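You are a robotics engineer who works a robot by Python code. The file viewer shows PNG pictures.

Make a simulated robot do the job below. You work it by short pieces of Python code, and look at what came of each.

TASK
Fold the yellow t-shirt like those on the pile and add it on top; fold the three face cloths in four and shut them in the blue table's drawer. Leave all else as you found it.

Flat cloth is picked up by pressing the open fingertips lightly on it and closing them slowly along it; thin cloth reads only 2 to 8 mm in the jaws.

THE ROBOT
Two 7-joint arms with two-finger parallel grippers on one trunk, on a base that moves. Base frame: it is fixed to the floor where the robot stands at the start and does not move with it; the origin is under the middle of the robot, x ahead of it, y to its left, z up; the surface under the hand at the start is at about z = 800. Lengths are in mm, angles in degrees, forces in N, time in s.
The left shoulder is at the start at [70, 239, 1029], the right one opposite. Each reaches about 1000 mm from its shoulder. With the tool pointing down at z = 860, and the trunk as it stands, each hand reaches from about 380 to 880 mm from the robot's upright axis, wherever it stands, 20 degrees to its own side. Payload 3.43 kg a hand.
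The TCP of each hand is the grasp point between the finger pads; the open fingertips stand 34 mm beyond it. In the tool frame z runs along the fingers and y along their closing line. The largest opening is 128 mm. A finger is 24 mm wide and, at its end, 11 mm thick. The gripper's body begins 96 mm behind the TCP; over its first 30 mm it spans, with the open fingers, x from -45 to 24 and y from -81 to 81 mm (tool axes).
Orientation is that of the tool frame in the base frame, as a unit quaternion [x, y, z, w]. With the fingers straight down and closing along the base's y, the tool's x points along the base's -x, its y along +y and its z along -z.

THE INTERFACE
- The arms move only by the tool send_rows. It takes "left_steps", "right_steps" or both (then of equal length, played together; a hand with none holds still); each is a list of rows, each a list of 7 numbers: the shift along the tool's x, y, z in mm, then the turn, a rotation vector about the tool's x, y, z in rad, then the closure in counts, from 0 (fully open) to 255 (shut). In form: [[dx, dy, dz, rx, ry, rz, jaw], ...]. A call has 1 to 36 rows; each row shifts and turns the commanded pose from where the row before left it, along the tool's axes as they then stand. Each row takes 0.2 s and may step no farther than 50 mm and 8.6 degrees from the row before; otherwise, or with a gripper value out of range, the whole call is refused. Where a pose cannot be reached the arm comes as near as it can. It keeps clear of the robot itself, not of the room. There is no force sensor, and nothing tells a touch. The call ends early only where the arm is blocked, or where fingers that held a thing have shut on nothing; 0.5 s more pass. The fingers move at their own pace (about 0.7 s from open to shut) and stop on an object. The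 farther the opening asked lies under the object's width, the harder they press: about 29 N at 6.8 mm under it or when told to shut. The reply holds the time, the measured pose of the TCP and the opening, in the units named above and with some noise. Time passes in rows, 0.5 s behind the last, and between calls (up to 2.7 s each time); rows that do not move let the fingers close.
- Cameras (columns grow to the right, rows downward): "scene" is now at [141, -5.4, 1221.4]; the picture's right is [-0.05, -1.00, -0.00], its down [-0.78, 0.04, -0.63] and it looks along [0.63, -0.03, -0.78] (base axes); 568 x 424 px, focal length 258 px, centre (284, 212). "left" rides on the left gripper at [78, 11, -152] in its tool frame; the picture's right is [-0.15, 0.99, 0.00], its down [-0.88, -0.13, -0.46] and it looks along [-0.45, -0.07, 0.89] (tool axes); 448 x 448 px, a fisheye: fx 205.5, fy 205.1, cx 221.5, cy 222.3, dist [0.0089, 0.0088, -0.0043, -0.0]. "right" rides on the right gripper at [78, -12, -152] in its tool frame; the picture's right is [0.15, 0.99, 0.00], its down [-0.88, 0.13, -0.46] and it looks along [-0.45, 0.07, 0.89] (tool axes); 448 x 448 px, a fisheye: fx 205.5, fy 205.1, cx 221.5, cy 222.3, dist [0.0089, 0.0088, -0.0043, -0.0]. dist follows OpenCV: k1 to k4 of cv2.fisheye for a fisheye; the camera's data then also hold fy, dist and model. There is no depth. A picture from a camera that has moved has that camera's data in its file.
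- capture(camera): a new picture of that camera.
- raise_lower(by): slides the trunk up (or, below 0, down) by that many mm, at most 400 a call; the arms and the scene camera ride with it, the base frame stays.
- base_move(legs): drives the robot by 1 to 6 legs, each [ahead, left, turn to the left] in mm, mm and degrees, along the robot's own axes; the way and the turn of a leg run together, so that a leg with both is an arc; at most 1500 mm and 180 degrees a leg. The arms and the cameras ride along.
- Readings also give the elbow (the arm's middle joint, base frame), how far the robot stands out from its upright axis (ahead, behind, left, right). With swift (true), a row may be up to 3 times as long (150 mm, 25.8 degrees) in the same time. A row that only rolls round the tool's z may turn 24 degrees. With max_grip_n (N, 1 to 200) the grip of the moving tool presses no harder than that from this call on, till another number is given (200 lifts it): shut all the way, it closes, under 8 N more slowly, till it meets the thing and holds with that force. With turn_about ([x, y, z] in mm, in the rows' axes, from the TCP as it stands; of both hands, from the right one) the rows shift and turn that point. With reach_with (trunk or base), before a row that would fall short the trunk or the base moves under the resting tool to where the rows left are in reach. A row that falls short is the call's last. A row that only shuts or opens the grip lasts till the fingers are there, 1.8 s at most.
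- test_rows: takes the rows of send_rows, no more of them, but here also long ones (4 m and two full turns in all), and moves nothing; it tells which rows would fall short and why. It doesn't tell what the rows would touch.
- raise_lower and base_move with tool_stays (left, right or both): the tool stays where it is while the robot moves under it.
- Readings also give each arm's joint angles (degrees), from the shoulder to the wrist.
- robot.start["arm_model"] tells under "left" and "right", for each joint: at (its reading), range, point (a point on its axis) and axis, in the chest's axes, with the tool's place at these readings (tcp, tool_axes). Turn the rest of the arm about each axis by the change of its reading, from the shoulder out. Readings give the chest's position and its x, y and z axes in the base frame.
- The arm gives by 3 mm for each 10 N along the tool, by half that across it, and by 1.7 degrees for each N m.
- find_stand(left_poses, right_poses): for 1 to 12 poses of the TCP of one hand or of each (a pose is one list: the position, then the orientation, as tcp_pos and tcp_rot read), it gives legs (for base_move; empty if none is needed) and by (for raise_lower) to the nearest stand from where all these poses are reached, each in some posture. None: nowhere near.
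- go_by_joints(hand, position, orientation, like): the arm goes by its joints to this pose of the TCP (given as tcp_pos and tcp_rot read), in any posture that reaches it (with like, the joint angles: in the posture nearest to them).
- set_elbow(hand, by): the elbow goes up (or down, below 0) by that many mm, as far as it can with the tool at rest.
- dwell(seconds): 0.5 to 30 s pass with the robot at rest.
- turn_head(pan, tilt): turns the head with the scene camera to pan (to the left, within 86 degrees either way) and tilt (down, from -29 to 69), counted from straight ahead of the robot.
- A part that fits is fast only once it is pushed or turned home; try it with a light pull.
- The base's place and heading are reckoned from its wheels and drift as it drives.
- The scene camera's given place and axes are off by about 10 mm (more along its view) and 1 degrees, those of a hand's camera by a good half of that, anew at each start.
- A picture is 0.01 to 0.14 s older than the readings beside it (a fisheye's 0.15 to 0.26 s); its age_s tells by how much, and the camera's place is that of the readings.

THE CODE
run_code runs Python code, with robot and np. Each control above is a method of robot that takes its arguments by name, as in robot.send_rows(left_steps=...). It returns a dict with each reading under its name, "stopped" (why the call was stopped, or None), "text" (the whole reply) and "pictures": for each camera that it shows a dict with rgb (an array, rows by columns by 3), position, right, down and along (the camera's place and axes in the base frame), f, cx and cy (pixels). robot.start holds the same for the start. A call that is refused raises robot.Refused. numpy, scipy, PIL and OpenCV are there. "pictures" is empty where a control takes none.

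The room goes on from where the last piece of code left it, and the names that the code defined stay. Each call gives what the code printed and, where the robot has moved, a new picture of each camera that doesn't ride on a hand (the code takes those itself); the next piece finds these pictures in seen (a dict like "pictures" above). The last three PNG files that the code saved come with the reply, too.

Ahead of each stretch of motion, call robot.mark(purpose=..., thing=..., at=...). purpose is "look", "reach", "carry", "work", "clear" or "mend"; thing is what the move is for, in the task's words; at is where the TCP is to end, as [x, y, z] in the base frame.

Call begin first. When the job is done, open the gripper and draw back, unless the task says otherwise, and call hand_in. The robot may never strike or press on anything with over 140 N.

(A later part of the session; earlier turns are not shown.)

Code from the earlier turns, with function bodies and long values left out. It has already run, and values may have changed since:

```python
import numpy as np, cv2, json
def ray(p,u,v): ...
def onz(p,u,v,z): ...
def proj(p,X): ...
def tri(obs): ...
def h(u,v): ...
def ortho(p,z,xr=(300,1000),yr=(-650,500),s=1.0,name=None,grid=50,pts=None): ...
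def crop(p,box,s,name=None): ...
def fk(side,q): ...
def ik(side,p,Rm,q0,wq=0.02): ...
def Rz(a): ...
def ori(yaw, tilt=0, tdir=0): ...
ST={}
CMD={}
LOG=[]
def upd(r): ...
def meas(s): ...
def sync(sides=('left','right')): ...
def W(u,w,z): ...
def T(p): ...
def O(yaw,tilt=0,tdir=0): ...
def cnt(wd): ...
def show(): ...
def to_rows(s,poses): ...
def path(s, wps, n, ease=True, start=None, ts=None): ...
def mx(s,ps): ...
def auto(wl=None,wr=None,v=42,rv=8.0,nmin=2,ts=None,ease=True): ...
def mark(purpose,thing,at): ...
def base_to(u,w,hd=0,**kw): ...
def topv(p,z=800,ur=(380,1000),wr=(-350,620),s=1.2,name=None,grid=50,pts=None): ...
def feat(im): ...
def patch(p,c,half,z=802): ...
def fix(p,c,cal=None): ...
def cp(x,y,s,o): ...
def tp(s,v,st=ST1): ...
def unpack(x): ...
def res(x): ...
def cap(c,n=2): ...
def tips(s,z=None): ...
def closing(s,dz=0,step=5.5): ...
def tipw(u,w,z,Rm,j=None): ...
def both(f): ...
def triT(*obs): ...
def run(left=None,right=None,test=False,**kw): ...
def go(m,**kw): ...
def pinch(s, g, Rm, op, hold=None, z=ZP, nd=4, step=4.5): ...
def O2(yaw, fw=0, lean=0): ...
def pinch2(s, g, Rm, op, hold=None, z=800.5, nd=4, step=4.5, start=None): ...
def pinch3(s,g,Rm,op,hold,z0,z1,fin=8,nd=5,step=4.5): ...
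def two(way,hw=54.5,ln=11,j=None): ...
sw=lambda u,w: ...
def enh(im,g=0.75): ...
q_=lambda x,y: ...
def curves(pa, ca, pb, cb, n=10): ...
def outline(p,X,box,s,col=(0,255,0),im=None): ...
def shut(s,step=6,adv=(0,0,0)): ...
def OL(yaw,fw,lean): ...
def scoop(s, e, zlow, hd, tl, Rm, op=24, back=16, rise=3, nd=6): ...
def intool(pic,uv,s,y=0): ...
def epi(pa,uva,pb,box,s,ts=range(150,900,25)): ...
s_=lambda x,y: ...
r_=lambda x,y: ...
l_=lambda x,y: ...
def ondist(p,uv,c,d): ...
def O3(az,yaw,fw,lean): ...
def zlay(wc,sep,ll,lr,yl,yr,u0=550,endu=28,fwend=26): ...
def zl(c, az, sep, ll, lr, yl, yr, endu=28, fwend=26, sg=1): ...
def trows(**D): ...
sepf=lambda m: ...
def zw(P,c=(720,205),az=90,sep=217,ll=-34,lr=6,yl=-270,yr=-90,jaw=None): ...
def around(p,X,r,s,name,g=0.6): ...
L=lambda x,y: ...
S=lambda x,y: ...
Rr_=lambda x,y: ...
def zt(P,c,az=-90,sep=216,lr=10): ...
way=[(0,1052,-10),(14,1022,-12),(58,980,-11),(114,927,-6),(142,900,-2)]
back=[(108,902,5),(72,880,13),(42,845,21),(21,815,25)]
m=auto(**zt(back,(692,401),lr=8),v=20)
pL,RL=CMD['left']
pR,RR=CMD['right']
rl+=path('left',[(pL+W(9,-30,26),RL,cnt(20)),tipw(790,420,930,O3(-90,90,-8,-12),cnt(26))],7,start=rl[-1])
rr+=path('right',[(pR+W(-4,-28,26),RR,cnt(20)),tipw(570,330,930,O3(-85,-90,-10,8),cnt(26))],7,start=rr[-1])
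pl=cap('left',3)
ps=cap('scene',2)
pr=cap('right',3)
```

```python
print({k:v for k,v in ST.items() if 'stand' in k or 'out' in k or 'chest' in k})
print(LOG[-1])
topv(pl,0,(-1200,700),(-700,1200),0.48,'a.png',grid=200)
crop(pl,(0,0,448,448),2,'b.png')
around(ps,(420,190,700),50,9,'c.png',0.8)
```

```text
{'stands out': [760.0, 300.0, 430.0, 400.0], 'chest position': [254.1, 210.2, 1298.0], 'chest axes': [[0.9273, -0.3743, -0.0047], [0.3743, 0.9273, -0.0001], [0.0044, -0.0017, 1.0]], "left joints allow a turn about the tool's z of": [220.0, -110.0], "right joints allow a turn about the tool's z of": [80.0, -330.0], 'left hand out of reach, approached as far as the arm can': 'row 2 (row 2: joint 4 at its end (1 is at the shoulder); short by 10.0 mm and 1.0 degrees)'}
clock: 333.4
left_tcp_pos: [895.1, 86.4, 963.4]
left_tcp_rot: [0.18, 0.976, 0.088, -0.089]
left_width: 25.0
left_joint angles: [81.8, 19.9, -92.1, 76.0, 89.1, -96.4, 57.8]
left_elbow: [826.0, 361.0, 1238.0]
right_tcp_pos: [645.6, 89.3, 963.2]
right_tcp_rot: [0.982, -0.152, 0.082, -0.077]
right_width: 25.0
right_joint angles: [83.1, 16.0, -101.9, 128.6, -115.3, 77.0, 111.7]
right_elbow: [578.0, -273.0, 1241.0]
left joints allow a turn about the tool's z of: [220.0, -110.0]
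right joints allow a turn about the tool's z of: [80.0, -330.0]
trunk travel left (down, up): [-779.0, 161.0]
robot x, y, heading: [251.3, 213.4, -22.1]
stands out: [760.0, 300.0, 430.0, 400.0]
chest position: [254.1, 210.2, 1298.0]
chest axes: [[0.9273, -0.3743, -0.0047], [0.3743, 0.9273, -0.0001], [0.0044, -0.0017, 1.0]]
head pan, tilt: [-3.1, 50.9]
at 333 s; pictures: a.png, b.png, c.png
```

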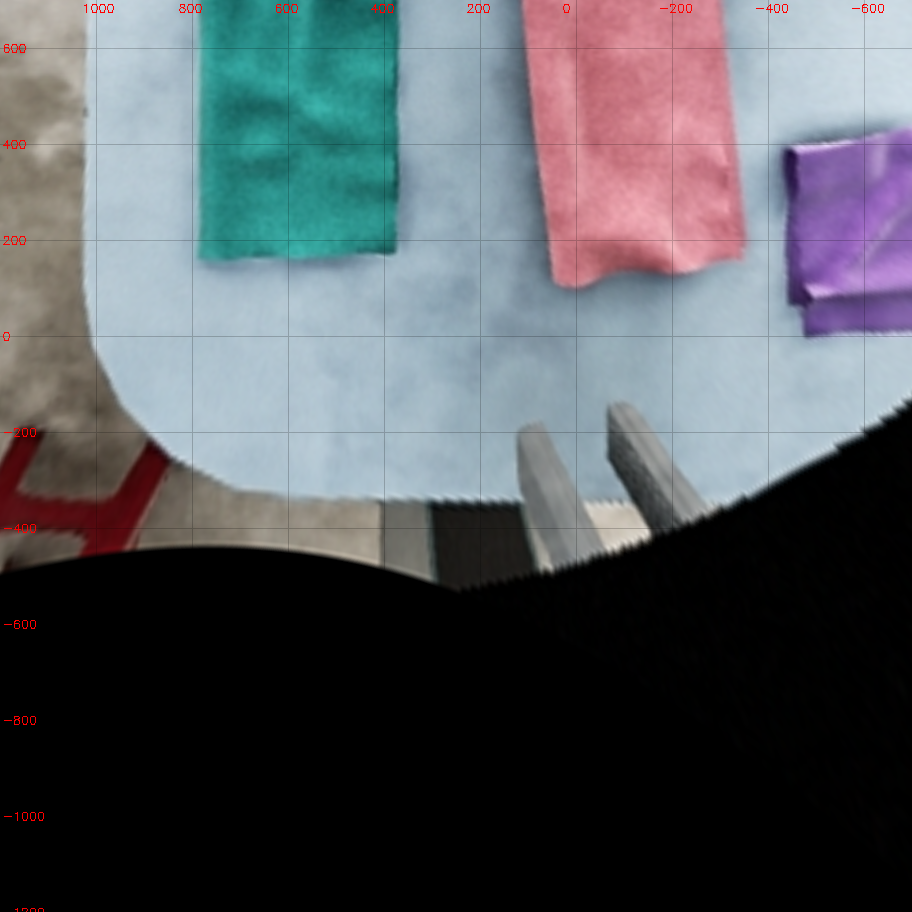

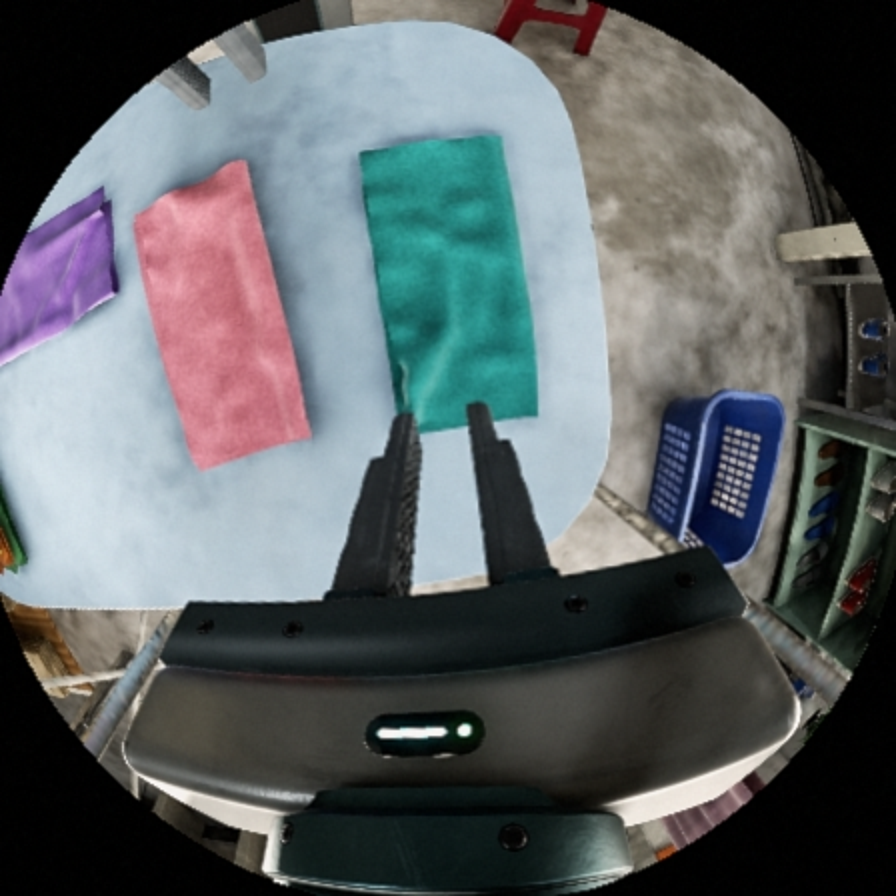

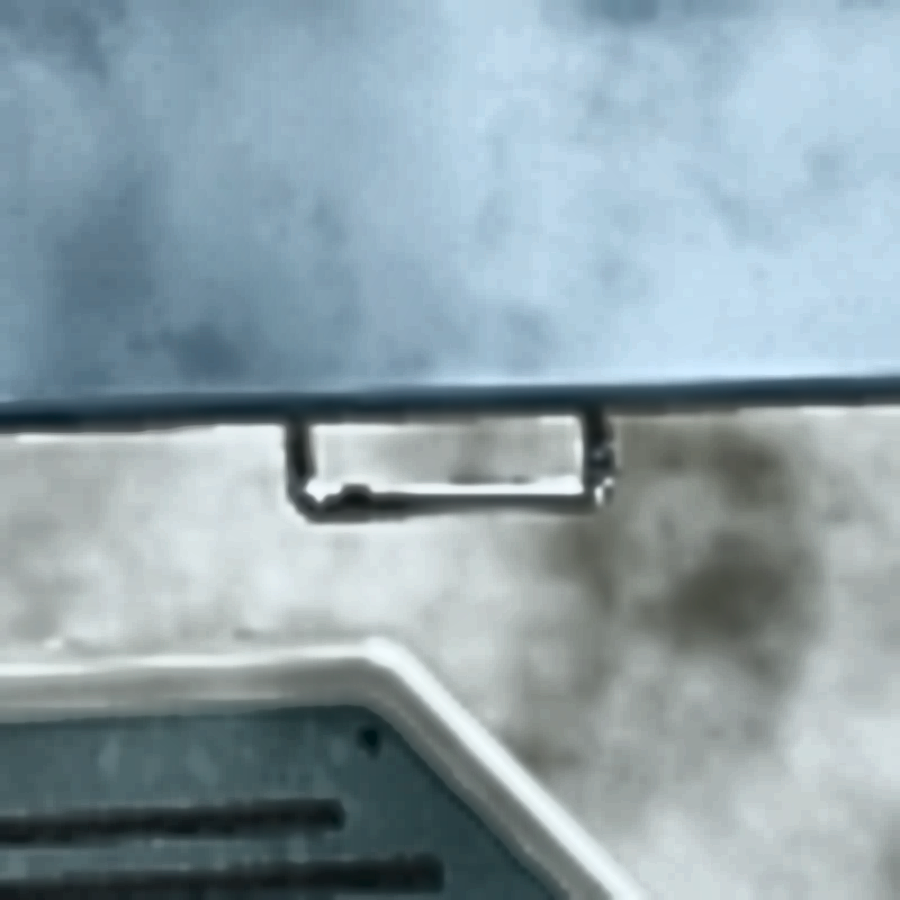

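```python
PS0=cap('scene',6)
mark('reach','drawer handle',W(400,192,705))
r=base_to(-40,225); show()
ps=cap('scene',6); pr=cap('right',4); pl=cap('left',3)
print(around(ps,(420,190,700),90,5,'b.png',0.8)); crop(pr,(0,0,448,448),2,'c.png'); crop(pl,(0,0,448,448),2,'a.png')
```

```text
left uwz [600.6 350.1 964.7] cmd [600.6 350.1 964.7] w 25.0 q [82, 20, -92, 76, 89, -96, 58]
right uwz [368.1 259.3 964. ] cmd [368.1 259.3 964. ] w 25.0 q [83, 16, -102, 129, -115, 77, 112]
t 335.5 base [-44. 224.] -21.8 chest z 1298.1
(200, 198)
at 335 s; pictures: scene, b.png, c.png, a.png
```

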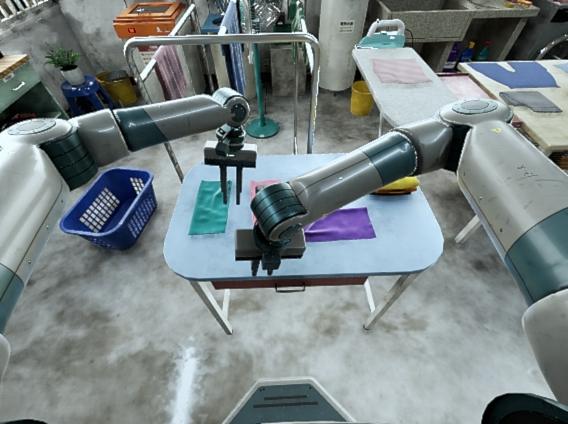

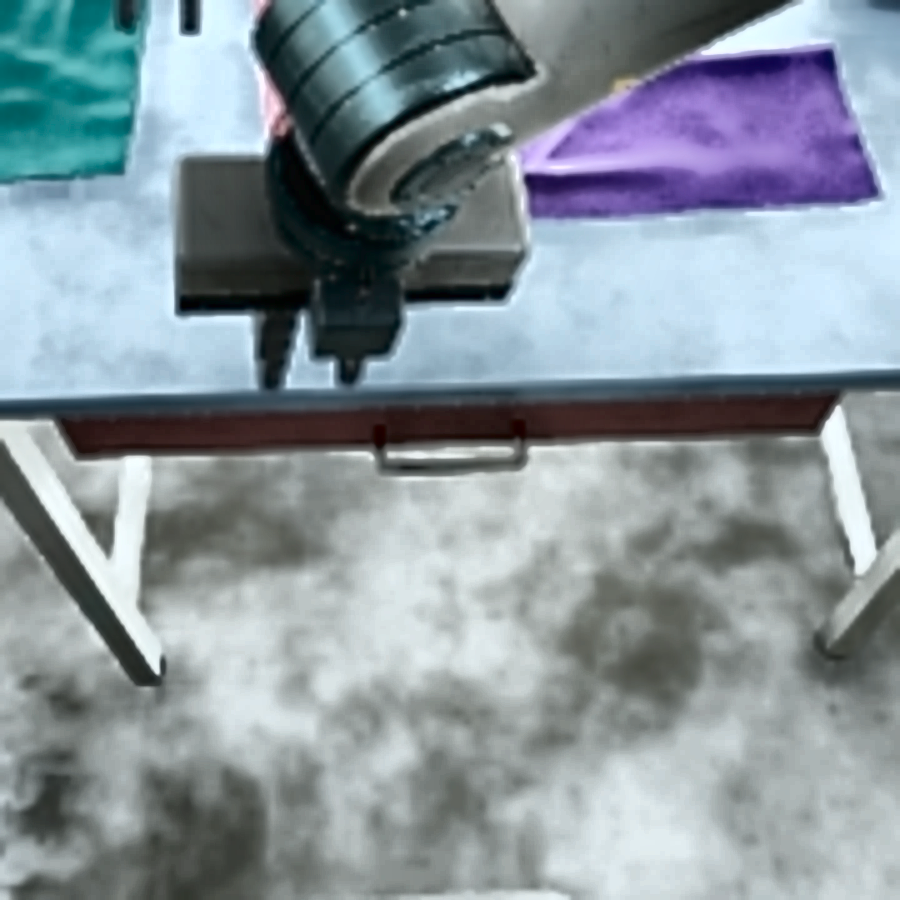

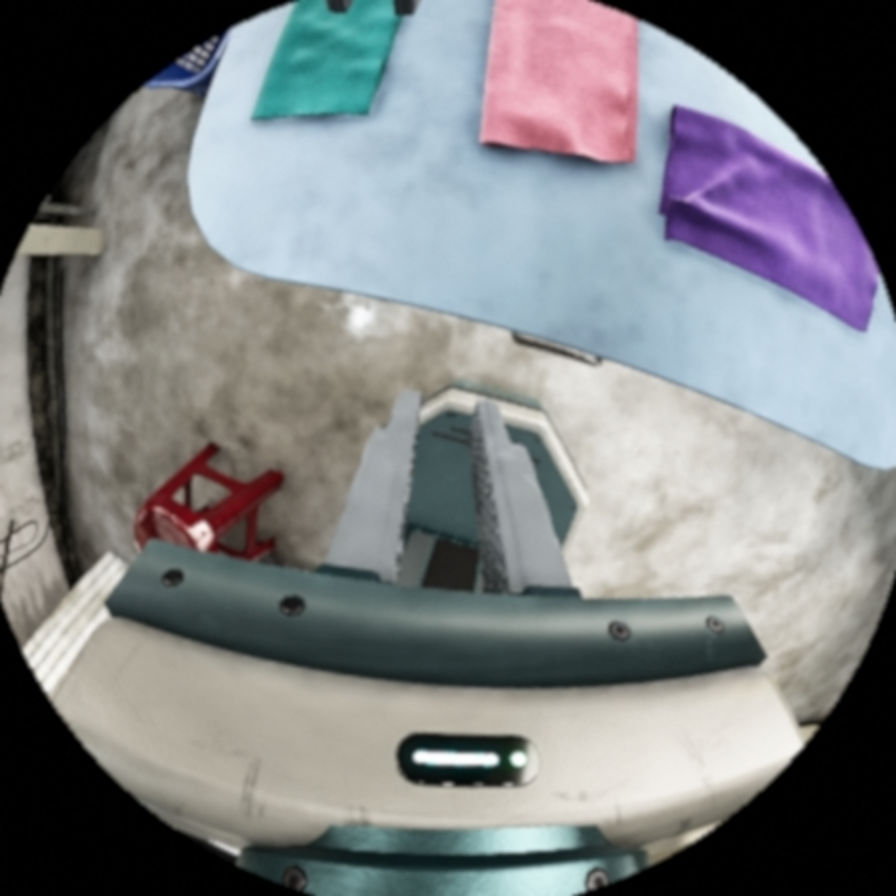

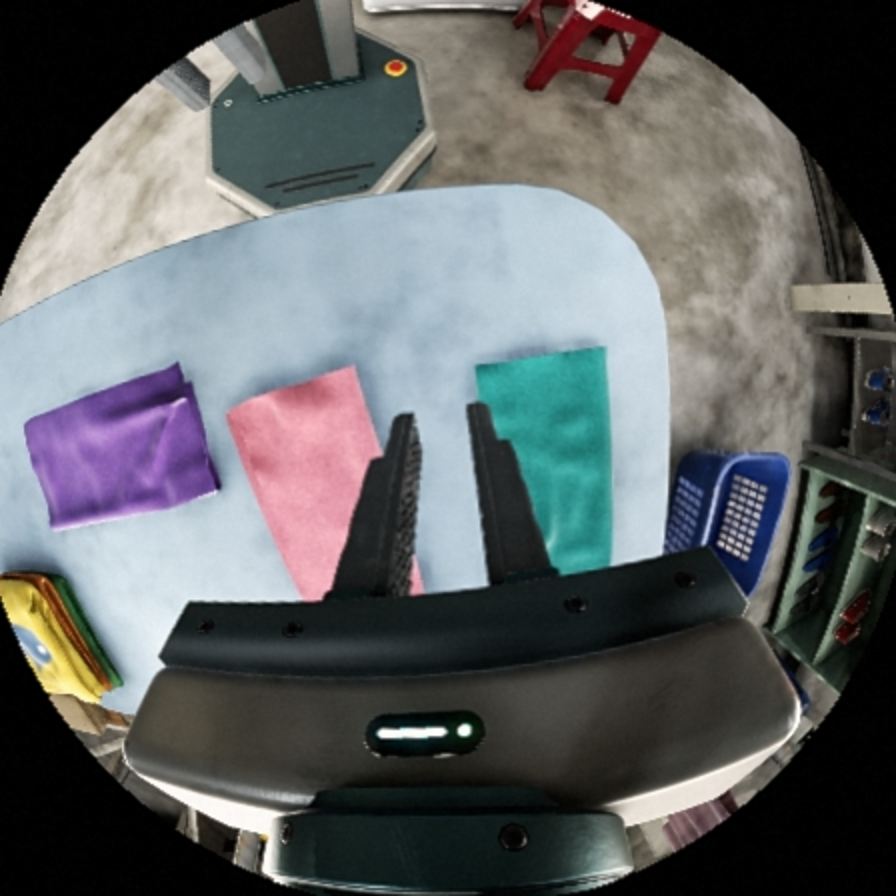

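```python
u0,v0=proj(PS0,W(420,190,700)); o0=(int(u0-50),int(v0-50))
S=lambda x,y:(ps,cp(x,y,5,(200,198))); S0=lambda x,y:(PS0,cp(x,y,9,o0)); Rr_=lambda x,y:(pr,cp(x,y,2,(0,0)))
print('L',triT(S(381,469),S0(298,507),Rr_(516,339)),triT(S(381,469),S0(298,507)),triT(S(381,469),Rr_(516,339)))
print('R',triT(S(523,464),S0(600,498),Rr_(598,361)),triT(S(523,464),S0(600,498)),triT(S(523,464),Rr_(598,361)))
def onu(p,uv,u):
    o=T(p['position']); d=T(ray(p,*uv)); return (o+d*(u-o[0])/d[0]).round()
for u in(445,455,465): print(u,[onu(*S(x,y),u).tolist() for x,y in[(380,430),(520,425),(75,458),(818,433)]])
print('table edge',[T(onz(ps,*S(x,y)[1],800)).round().tolist() for x,y in[(20,400),(450,385),(880,372)]])
print(around(pr,(420,192,700),32,14,'c.png',0.8),around(ps,(420,192,700),25,18,'b.png',0.6))
```

```text
L (array([405., 238., 717.]), [1.3, 1.8, 0.9]) (array([407., 238., 709.]), [1.0, 1.0]) (array([404., 238., 718.]), [0.6, 0.6])
R (array([406., 150., 708.]), [2.5, 0.9, 3.0]) (array([405., 149., 712.]), [1.0, 1.0]) (array([406., 151., 708.]), [2.8, 2.8])
445 [[445.0, 238.0, 682.0], [445.0, 145.0, 680.0], [445.0, 444.0, 661.0], [445.0, -64.0, 642.0]]
455 [[455.0, 239.0, 659.0], [455.0, 143.0, 656.0], [455.0, 450.0, 637.0], [455.0, -72.0, 618.0]]
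465 [[465.0, 239.0, 636.0], [465.0, 141.0, 633.0], [465.0, 457.0, 613.0], [465.0, -80.0, 594.0]]
table edge [[423.0, 442.0, 800.0], [420.0, 194.0, 800.0], [415.0, -56.0, 800.0]]
(249, 135) (264, 263)
at 335 s; pictures: c.png, b.png
```

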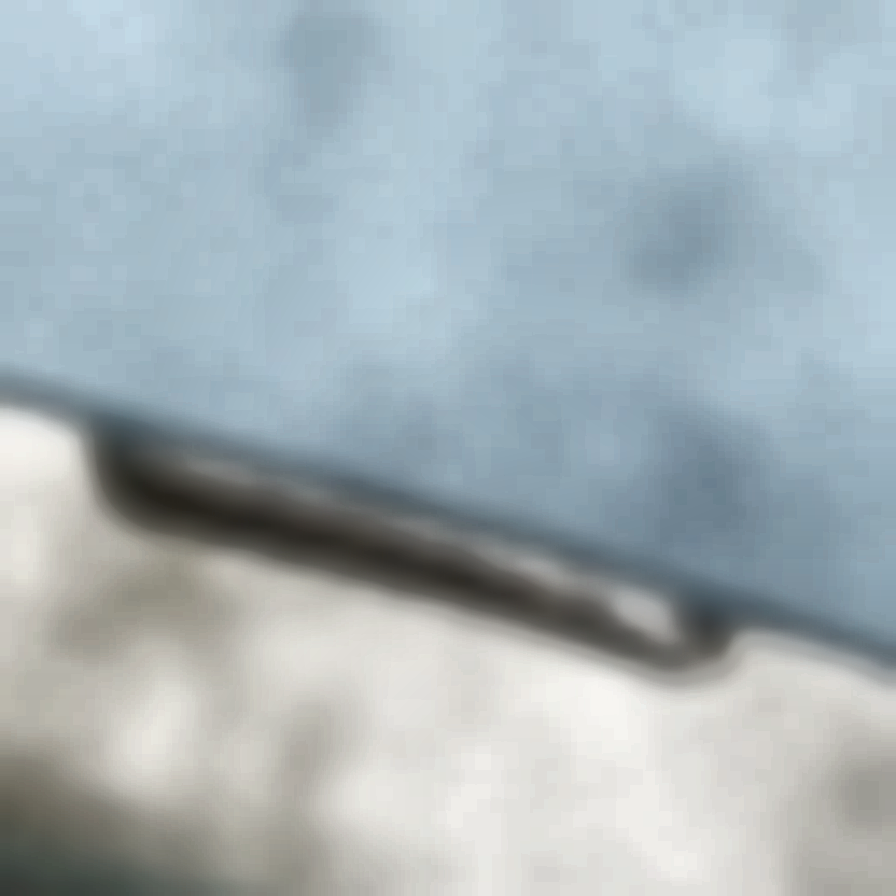

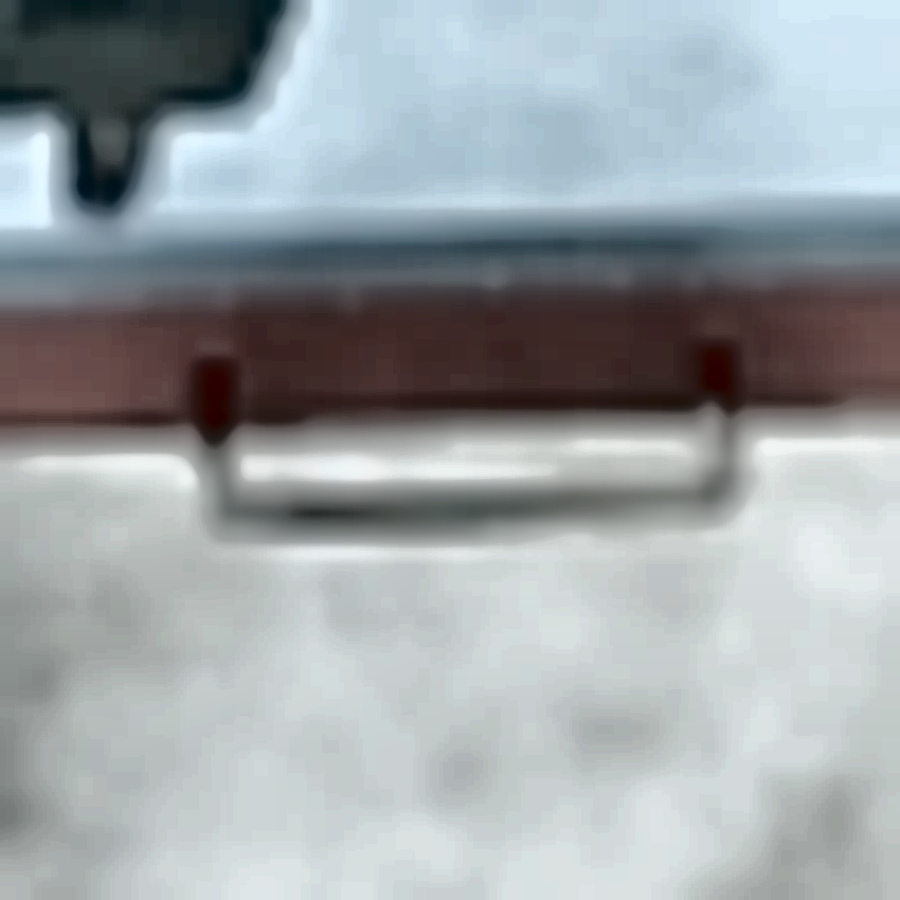

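```python
H=np.array([408,194,710.])
for fw,ln,fw2 in[(50,15,50),(50,25,50),(50,15,30),(45,10,20),(60,30,60)]:
    Rh=O2(-90,fw,ln); dz=T(Rh[:,2])
    wr=[tipw(345,190,850,O2(-130,fw*.5,ln*.6)),tipw(*(H-55*dz),Rh),tipw(*(H+11*dz),Rh)]
    R2=O2(-90,fw2,ln); wr+=[tipw(*(H+[-130,2,0]+11*T(O2(-90,(fw+fw2)/2,ln)[:,2])),O2(-90,(fw+fw2)/2,ln)),tipw(*(H+[-260,4,0]+11*T(R2[:,2])),R2)]
    print(fw,ln,fw2,trows(right=path('right',wr,36,ease=False)))
```

```text
50 15 50 right hand would fall short: row 16, 17, 18, 19, 20, 21, 22, 23, 25, 33, 34, 35, 36 (row 16: joint 3, 5 at its end (1 is at the shoulder); short by 5.0 mm and 2.0 degrees; another posture of the arm reaches the last pose; with rea
50 25 50 right hand would fall short: row 13, 14, 15, 16, 17, 18, 19, 20, 21, 22, 23, 24, 25, 30, 31, 32, 33, 34, 35, 36 (row 13: joint 5 at its end (1 is at the shoulder); short by 6.0 mm and 3.0 degrees; another posture of the arm reache
50 15 30 right hand would fall short: row 16, 17, 18, 19, 20, 21, 22, 23, 25, 33, 34, 35, 36 (row 16: joint 3, 5 at its end (1 is at the shoulder); short by 4.0 mm and 2.0 degrees; another posture of the arm reaches the last pose; with rea
45 10 20 right hand would fall short: row 19, 20, 21, 22, 23, 25 (row 19: joint 3, 5 at its end (1 is at the shoulder); short by 6.0 mm and 2.0 degrees; another posture of the arm reaches the last pose; with reach_with the robot looks for 
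60 30 60 right hand would fall short: row 11, 12, 13, 14, 15, 16, 17, 18, 19, 20, 21, 22, 23, 24, 25, 26, 30, 31, 32, 33, 34, 35, 36 (row 11: joint 4, 5 at its end (1 is at the shoulder); short by 7.0 mm and 3.0 degrees; another posture of
at 335 s; pictures: scene
```

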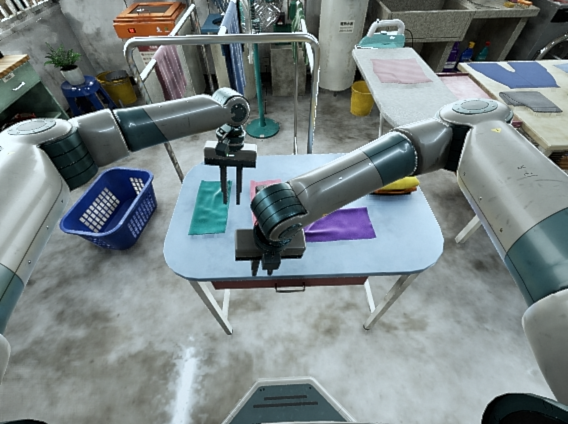

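```python
for fw,ln,fw2 in[(55,-15,55),(55,-25,55),(50,-15,30),(45,-10,45),(60,-30,60)]:
    Rh=O2(-90,fw,ln); dz=T(Rh[:,2])
    wl=[tipw(420,300,900,O2(-45,fw*.4,ln*.6)),tipw(350,225,800,O2(-85,fw*.9,ln)),tipw(*(H-55*dz),Rh),tipw(*(H+11*dz),Rh)]
    R2=O2(-90,fw2,ln); wl+=[tipw(*(H+[-130,2,0]+11*T(O2(-90,(fw+fw2)/2,ln)[:,2])),O2(-90,(fw+fw2)/2,ln)),tipw(*(H+[-260,4,0]+11*T(R2[:,2])),R2)]
    print(fw,ln,fw2,trows(left=path('left',wl,36,ease=False)))
```

```text
55 -15 55 left hand would fall short: row 9, 10, 11, 12, 13, 14, 15, 16, 17, 18, 19, 20, 21, 22, 23, 24, 25, 26, 27, 28, 29, 30, 31, 32, 33, 34, 35, 36 (row 9: the arm would meet the other arm; short by 5.0 mm and 2.0 degrees; another postu
55 -25 55 OK
50 -15 30 left hand would fall short: row 10, 11, 12, 13, 14, 15, 16, 17, 18, 19, 20, 21, 22, 23, 24, 25, 26, 30, 31, 32, 33, 34, 35, 36 (row 10: the arm would meet the other arm; short by 13.0 mm and 4.0 degrees; another posture of the arm
45 -10 45 left hand would fall short: row 10, 11, 12, 13, 14, 15, 16, 17, 18, 19, 20, 21, 22, 23, 24, 25, 26, 27, 28, 29, 30, 31, 32, 33, 34, 35, 36 (row 10: the arm would meet the other arm; short by 15.0 mm and 5.0 degrees; another postur
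60 -30 60 OK
at 335 s; pictures: scene
```

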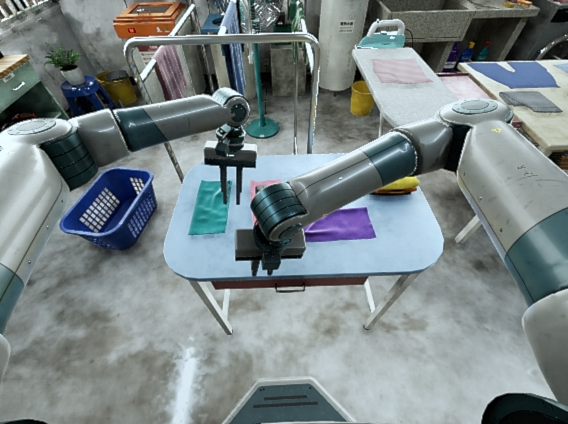

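```python
Rh=O2(-90,55,-22); dz=T(Rh[:,2])
wl=[tipw(450,330,910,O2(-40,20,-12)),tipw(355,245,810,O2(-82,48,-22)),tipw(*(H-55*dz),Rh,cnt(30))]
wr=[tipw(450,120,935,O2(-178,0,0)),tipw(585,36,905,O2(-180,0,0),cnt(50))]
m=auto(wl=wl,wr=wr)
mark('reach','drawer handle',tipw(*(H+11*dz),Rh)[0])
go(m); show()
pl=cap('left',5); ps=cap('scene',5); pr=cap('right',4)
print(around(pl,H,75,6,'a.png',0.7),around(ps,H,40,11,'b.png',0.7))
topv(pr,803,(480,700),(-130,200),2.8,'c.png')
```

```text
left uwz [341.  226.5 756.6] cmd [340.4 227.3 757.3] w 29.0 q [46, 22, -126, 117, -32, -85, 30]
right uwz [586.7  35.6 938.9] cmd [585.  36. 939.] w 47.8 q [87, 34, -104, 94, -94, 75, 60]
t 339.7 base [-44. 224.] -21.8 chest z 1298.0
(146, 120) (249, 250)
at 340 s; pictures: scene, a.png, b.png, c.png
```

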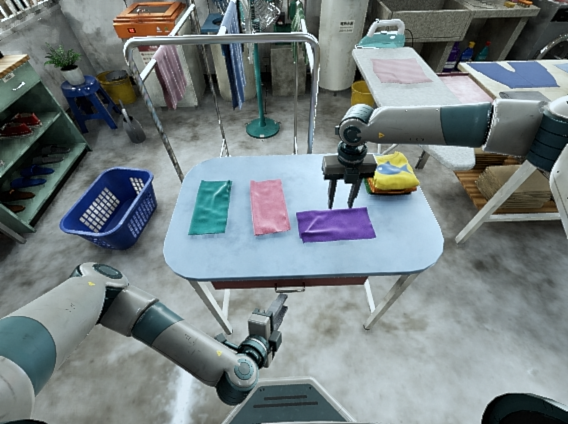

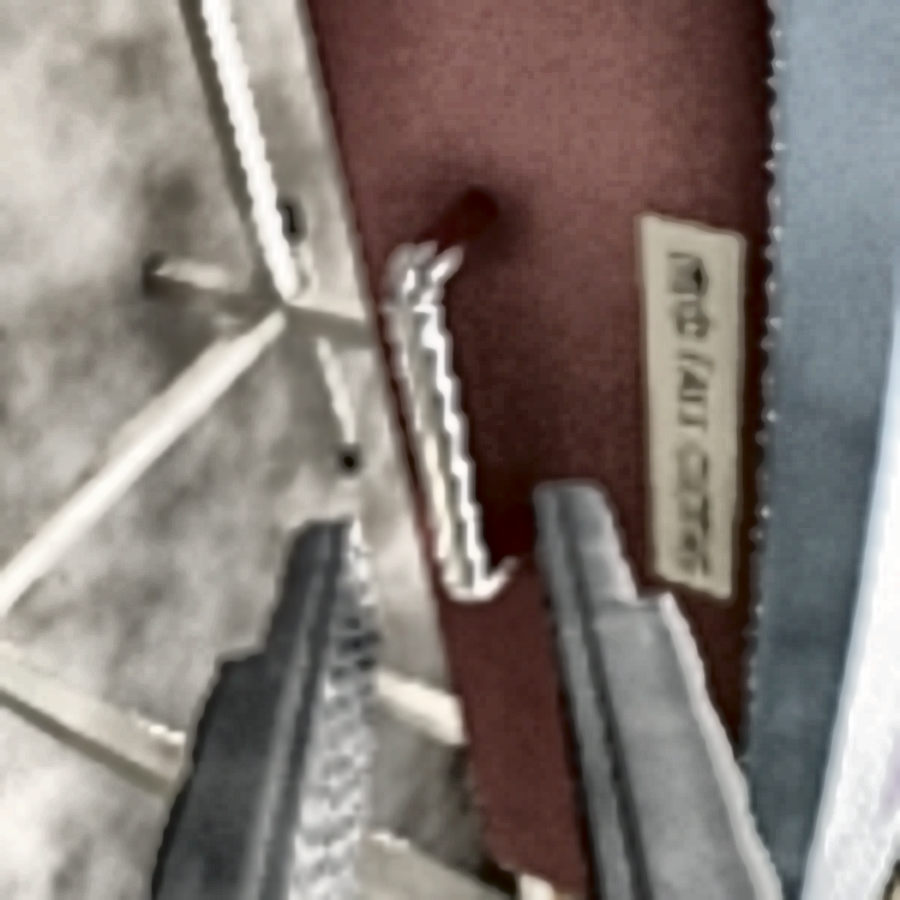

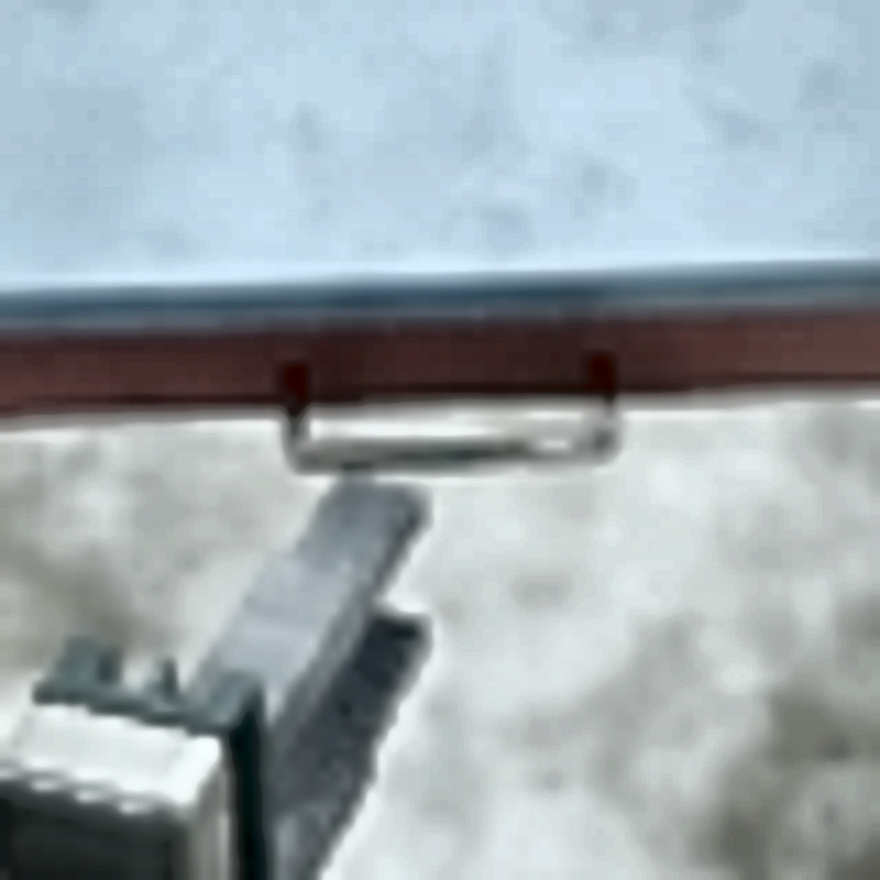

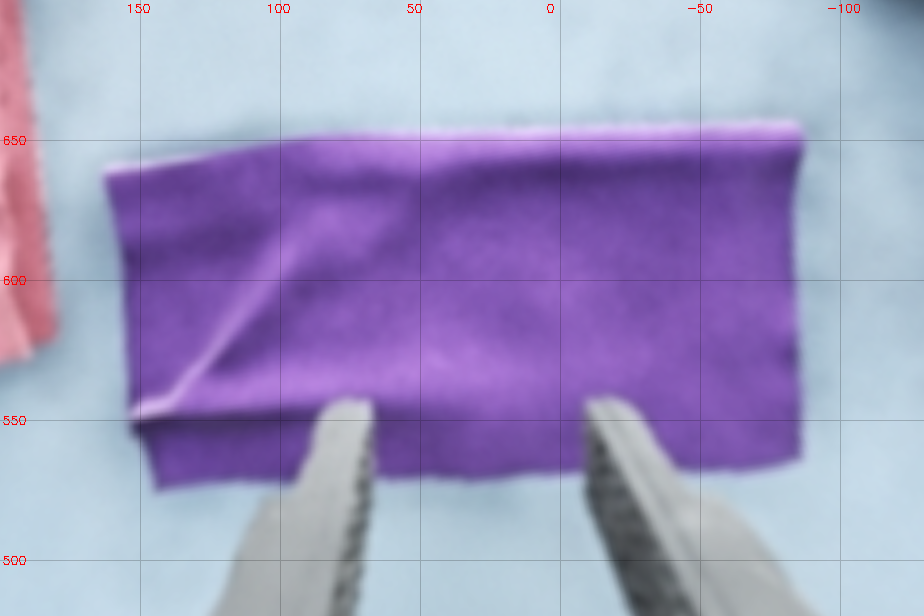

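```python
L=lambda x,y:(pl,cp(x,y,6,(146,120))); S=lambda x,y:(ps,cp(x,y,11,(249,250)))
print('L',triT(L(413,268),S(296,458))); print('R',triT(L(468,583),S(605,447))); print('post',triT(L(483,203),S(293,375)))
print('bottom edge',[onu(*L(x,y),437).tolist() for x,y in[(300,5),(380,330),(485,850)]])
topv(pl,800,(380,480),(-100,500),1.5,'a.png',grid=20)
topv(pr,800,(380,480),(-250,450),1.3,'c.png',grid=20)
crop(pl,(0,0,448,448),2,'b.png')
```

```text
L (array([410., 238., 706.]), [0.2, 0.2])
R (array([409., 149., 704.]), [0.1, 0.1])
post (array([435., 239., 707.]), [0.1, 0.1])
bottom edge [[437.0, 278.0, 670.0], [437.0, 195.0, 671.0], [437.0, -59.0, 662.0]]
at 340 s; pictures: a.png, c.png, b.png
```

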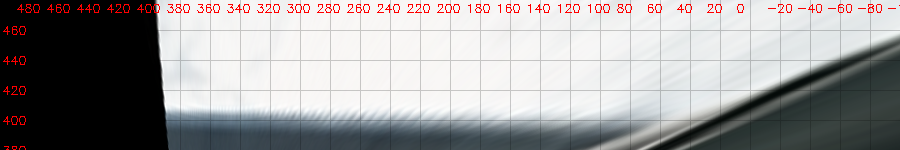

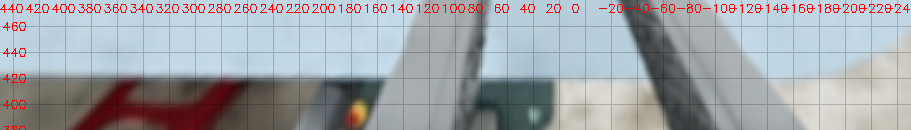

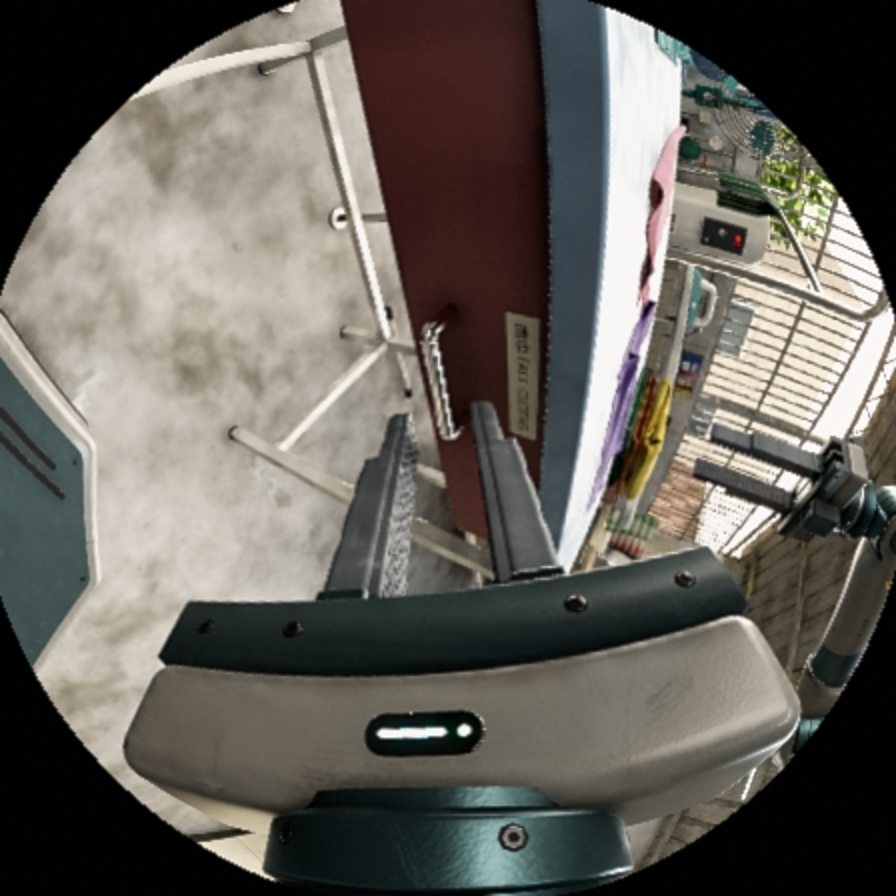

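```python
H=np.array([409.5,193.5,705.3]); off=np.array([-.6,.8,.7])
a=path('left',[tipw(*(H-20*dz+off),Rh,cnt(24)),tipw(*(H+9*dz+off),Rh,cnt(22))],6)
a+=[tipw(*(H+11*dz+off),Rh,cnt(12)),tipw(*(H+12*dz+off),Rh,255),tipw(*(H+12*dz+off),Rh,255)]
go(dict(left=a)); show()
pl=cap('left',3); print(around(pl,H,75,6,'a.png',0.7))
```

```text
left uwz [391.1 202.9 719.6] cmd [392.2 202.5 717.7] w 7.7 q [47, 18, -124, 106, -29, -76, 33]
right uwz [586.   36.  939.2] cmd [585.  36. 939.] w 47.8 q [87, 34, -104, 94, -94, 75, 60]
t 341.6 base [-44. 224.] -21.8 chest z 1297.8
(145, 142)
at 342 s; pictures: scene, a.png
```

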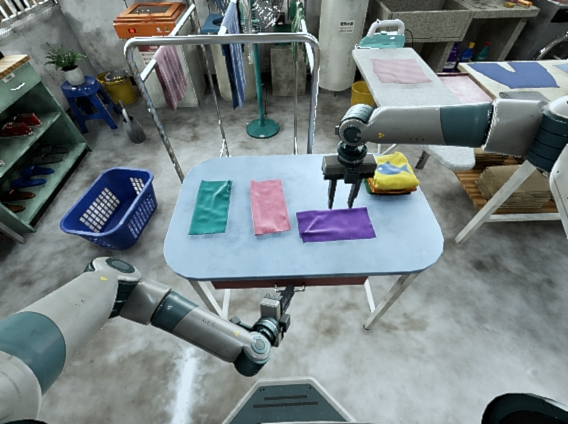

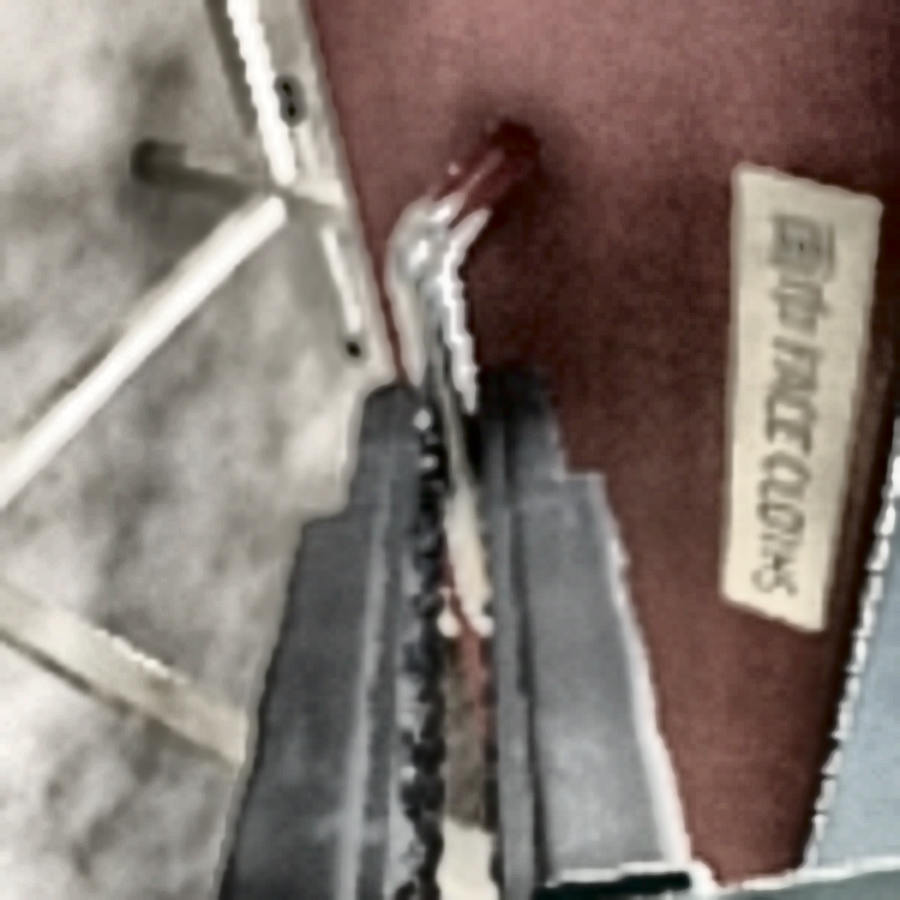

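```python
p0,R0=CMD['left']; p0=p0+[0,0,1.3]; PH0=meas('left')[0].copy()
end=p0+W(-190,1.2,0)
mark('work','drawer: pull open',p0+W(-235,1.5,0))
go(dict(left=path('left',[(end,R0,255)],14))); show()
ps=cap('scene',3); around(ps,(330,190,720),130,3.5,'b.png',0.7)
```

```text
left uwz [206.2 205.  719.5] cmd [202.2 203.7 719. ] w 7.7 q [26, 19, -124, 112, -47, -91, 23]
right uwz [586.7  36.2 938.8] cmd [585.  36. 939.] w 47.8 q [87, 34, -104, 94, -94, 75, 60]
t 345.0 base [-44. 224.] -21.8 chest z 1298.1
at 345 s; pictures: scene, b.png
```

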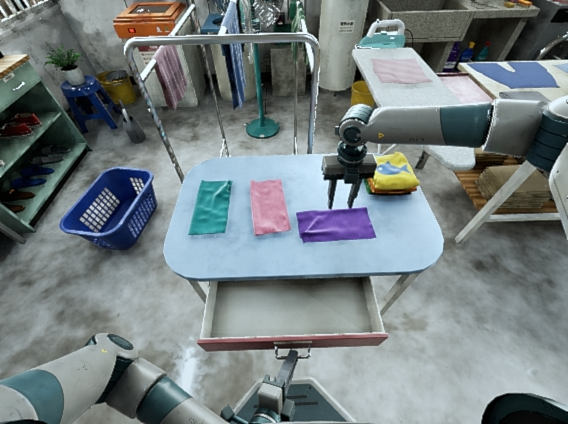

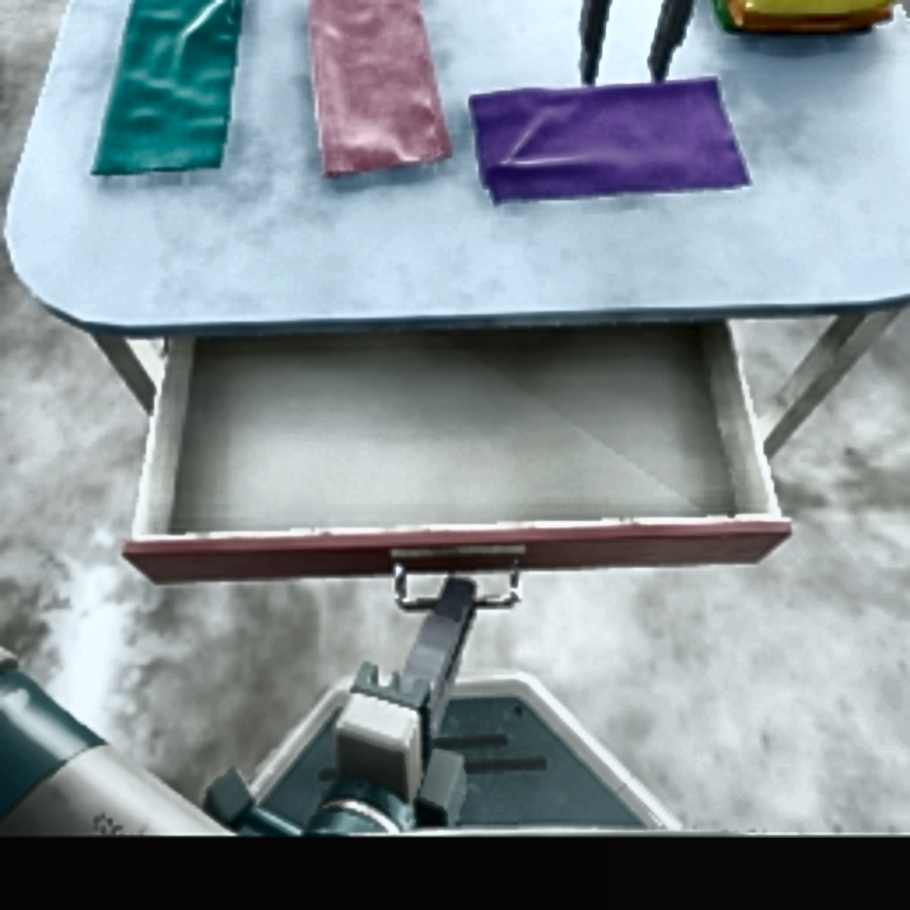

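```python
b=T(meas('left')[0]); p1,R1=CMD['left']
run(left=path('left',[(p1+W(-9,0,0),R1,255)],2)); d=b[0]-T(meas('left')[0])[0]; print('moved',d); show()
if d>7:
    p1,R1=CMD['left']; go(dict(left=path('left',[(p1+W(-38,.4,0),R1,255)],4))); show()
ps=cap('scene',4); around(ps,(330,190,740),110,4,'b.png',0.7)
```

```text
moved 8.876570025061739
left uwz [197.4 205.1 719.6] cmd [193.2 203.7 719. ] w 7.7 q [24, 19, -124, 112, -48, -91, 22]
right uwz [586.7  36.2 938.9] cmd [585.  36. 939.] w 47.8 q [87, 34, -104, 94, -94, 75, 60]
t 346.0 base [-44. 224.] -21.8 chest z 1298.1
left uwz [159.7 205.5 719.6] cmd [155.2 204.1 719. ] w 7.7 q [19, 20, -122, 112, -53, -92, 20]
right uwz [586.7  36.  938.9] cmd [585.  36. 939.] w 47.8 q [87, 34, -104, 94, -94, 75, 60]
t 347.2 base [-44. 224.] -21.8 chest z 1297.9
at 347 s; pictures: scene, b.png
```

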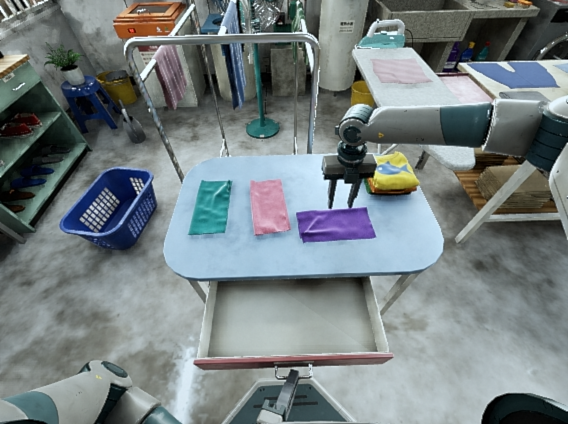

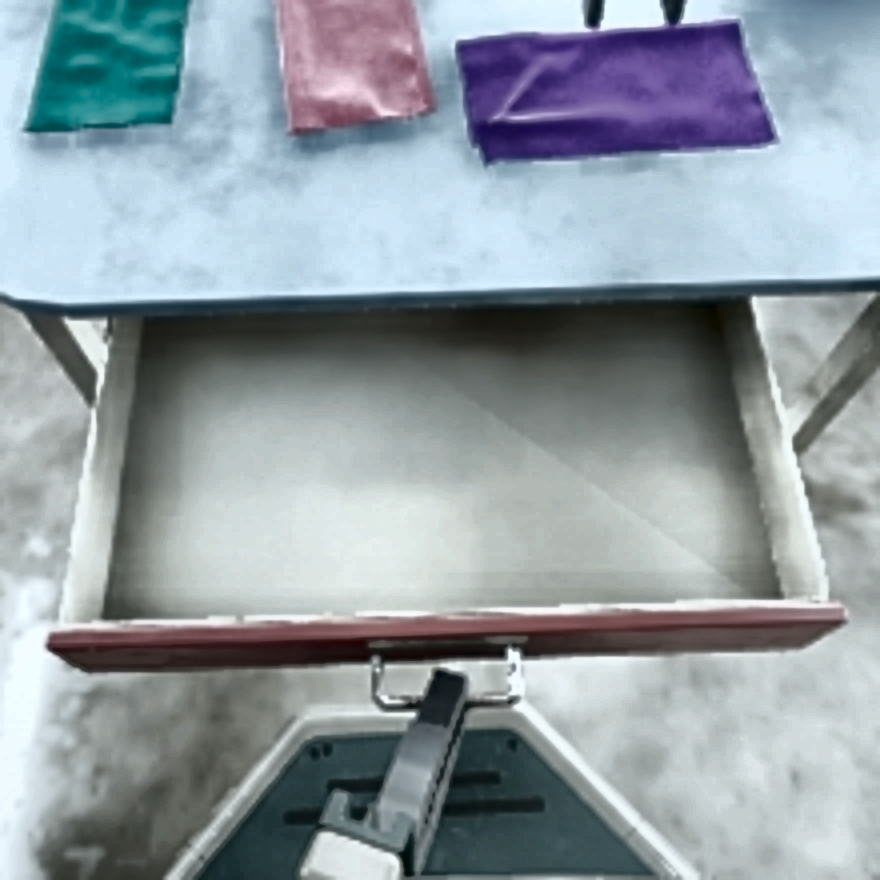

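```python
pm,Rm=meas('left'); HD=T(pm+34*Rm[:,2]); print(HD)
pL=pm+W(-1,-.5,-.3)
rl=[(pL,Rh,255),(pL,Rh,cnt(16)),(pL,Rh,cnt(24))]
t0=T(pL+34*Rh[:,2])
rl+=path('left',[tipw(*(t0-32*dz),Rh,cnt(26)),tipw(165,245,815,O2(-90,40,-20)),tipw(330,300,900,O2(-90,15,-10)),tipw(560,300,930,O2(-95,0,0),cnt(40))],20,start=rl[-1])
print(mx('left',rl), trows(left=rl))
mark('clear','drawer handle',rl[-1][0])
go(dict(left=rl[:14])); show()
pl=cap('left',4); ps=cap('scene',4); PLD=pl; PSD=ps
crop(pl,(0,0,448,448),2,'a.png'); crop(ps,(170,260,410,390),4,'b.png')
```

```text
[185.88414823 193.02606604 701.79181668]
(np.float64(39.77780586723202), np.float64(4.5924275701246335)) left hand would fall short: row 9, 10, 11, 12, 13, 14, 15, 16, 17, 18, 19, 20, 21, 22, 23 (row 9: joint 4 at its end (1 is at the shoulder); short by 9.0 mm and 2.0 degrees; another posture of the arm reaches the last pose; with r
left hand would fall short: row 9, 10, 11, 12, 13, 14 (row 9: joint 4 at its end (1 is at the shoulder); short by 9.0 mm and 2.0 degrees; the last pose is in reach with the trunk moved by 100.0 mm; with reach_with the robot looks for a place from which the rows are in reach)
Traceback (most recent call last):
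  File "code143", line 9, in <module>
    go(dict(left=rl[:14])); show()
    ~~^^^^^^^^^^^^^^^^^^^^
  File "code18", line 24, in go
    if not run(**m,test=True): raise RuntimeError('not in reach')
                               ^^^^^^^^^^^^^^^^^^^^^^^^^^^^^^^^^^
RuntimeError: not in reach
at 347 s; pictures: scene
```

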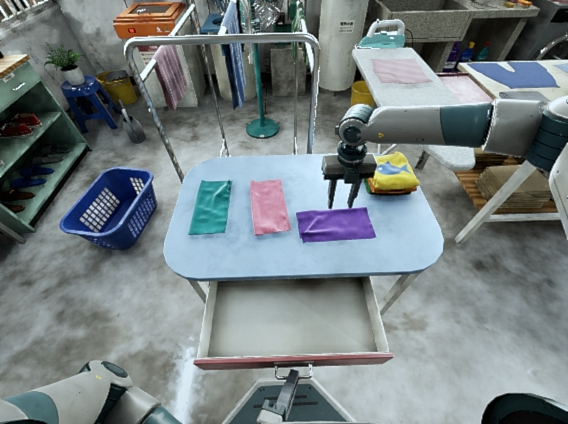

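```python
rl=[(pL,Rh,255),(pL,Rh,cnt(16)),(pL,Rh,cnt(24))]
rl+=path('left',[tipw(*(t0-32*dz),Rh,cnt(26)),tipw(165,200,805,O2(-90,57,-14)),tipw(300,195,835,O2(-90,46,-6))],10,start=rl[-1])
rl2=path('left',[tipw(450,235,892,O2(-92,24,0)),tipw(660,262,905,O2(-95,3,0),cnt(50))],14,start=rl[-1])
print(mx('left',rl+rl2), trows(left=rl+rl2))
mark('clear','drawer handle',rl[-1][0])
go(dict(left=rl)); show()
pl=cap('left',4); ps=cap('scene',4); PLD=pl
crop(pl,(0,0,448,448),2,'a.png'); crop(ps,(170,260,410,390),4,'b.png')
```

```text
(np.float64(43.21379551520348), np.float64(4.490842091574455)) left hand would fall short: row 19, 20, 21, 22, 23, 24, 25, 26, 27 (row 19: the arm would meet the robot's body; short by 28.0 mm and 4.0 degrees; another posture of the arm reaches the last pose; with reach_with the robot looks f
left uwz [276.7 197.2 857.6] cmd [275.7 198.6 858.5] w 26.7 q [4, 12, -79, 133, -38, -100, -27]
right uwz [586.6  35.2 938.8] cmd [585.  36. 939.] w 47.8 q [87, 34, -104, 94, -94, 75, 60]
t 350.9 base [-44. 224.] -21.8 chest z 1298.0
at 351 s; pictures: scene, a.png, b.png
```

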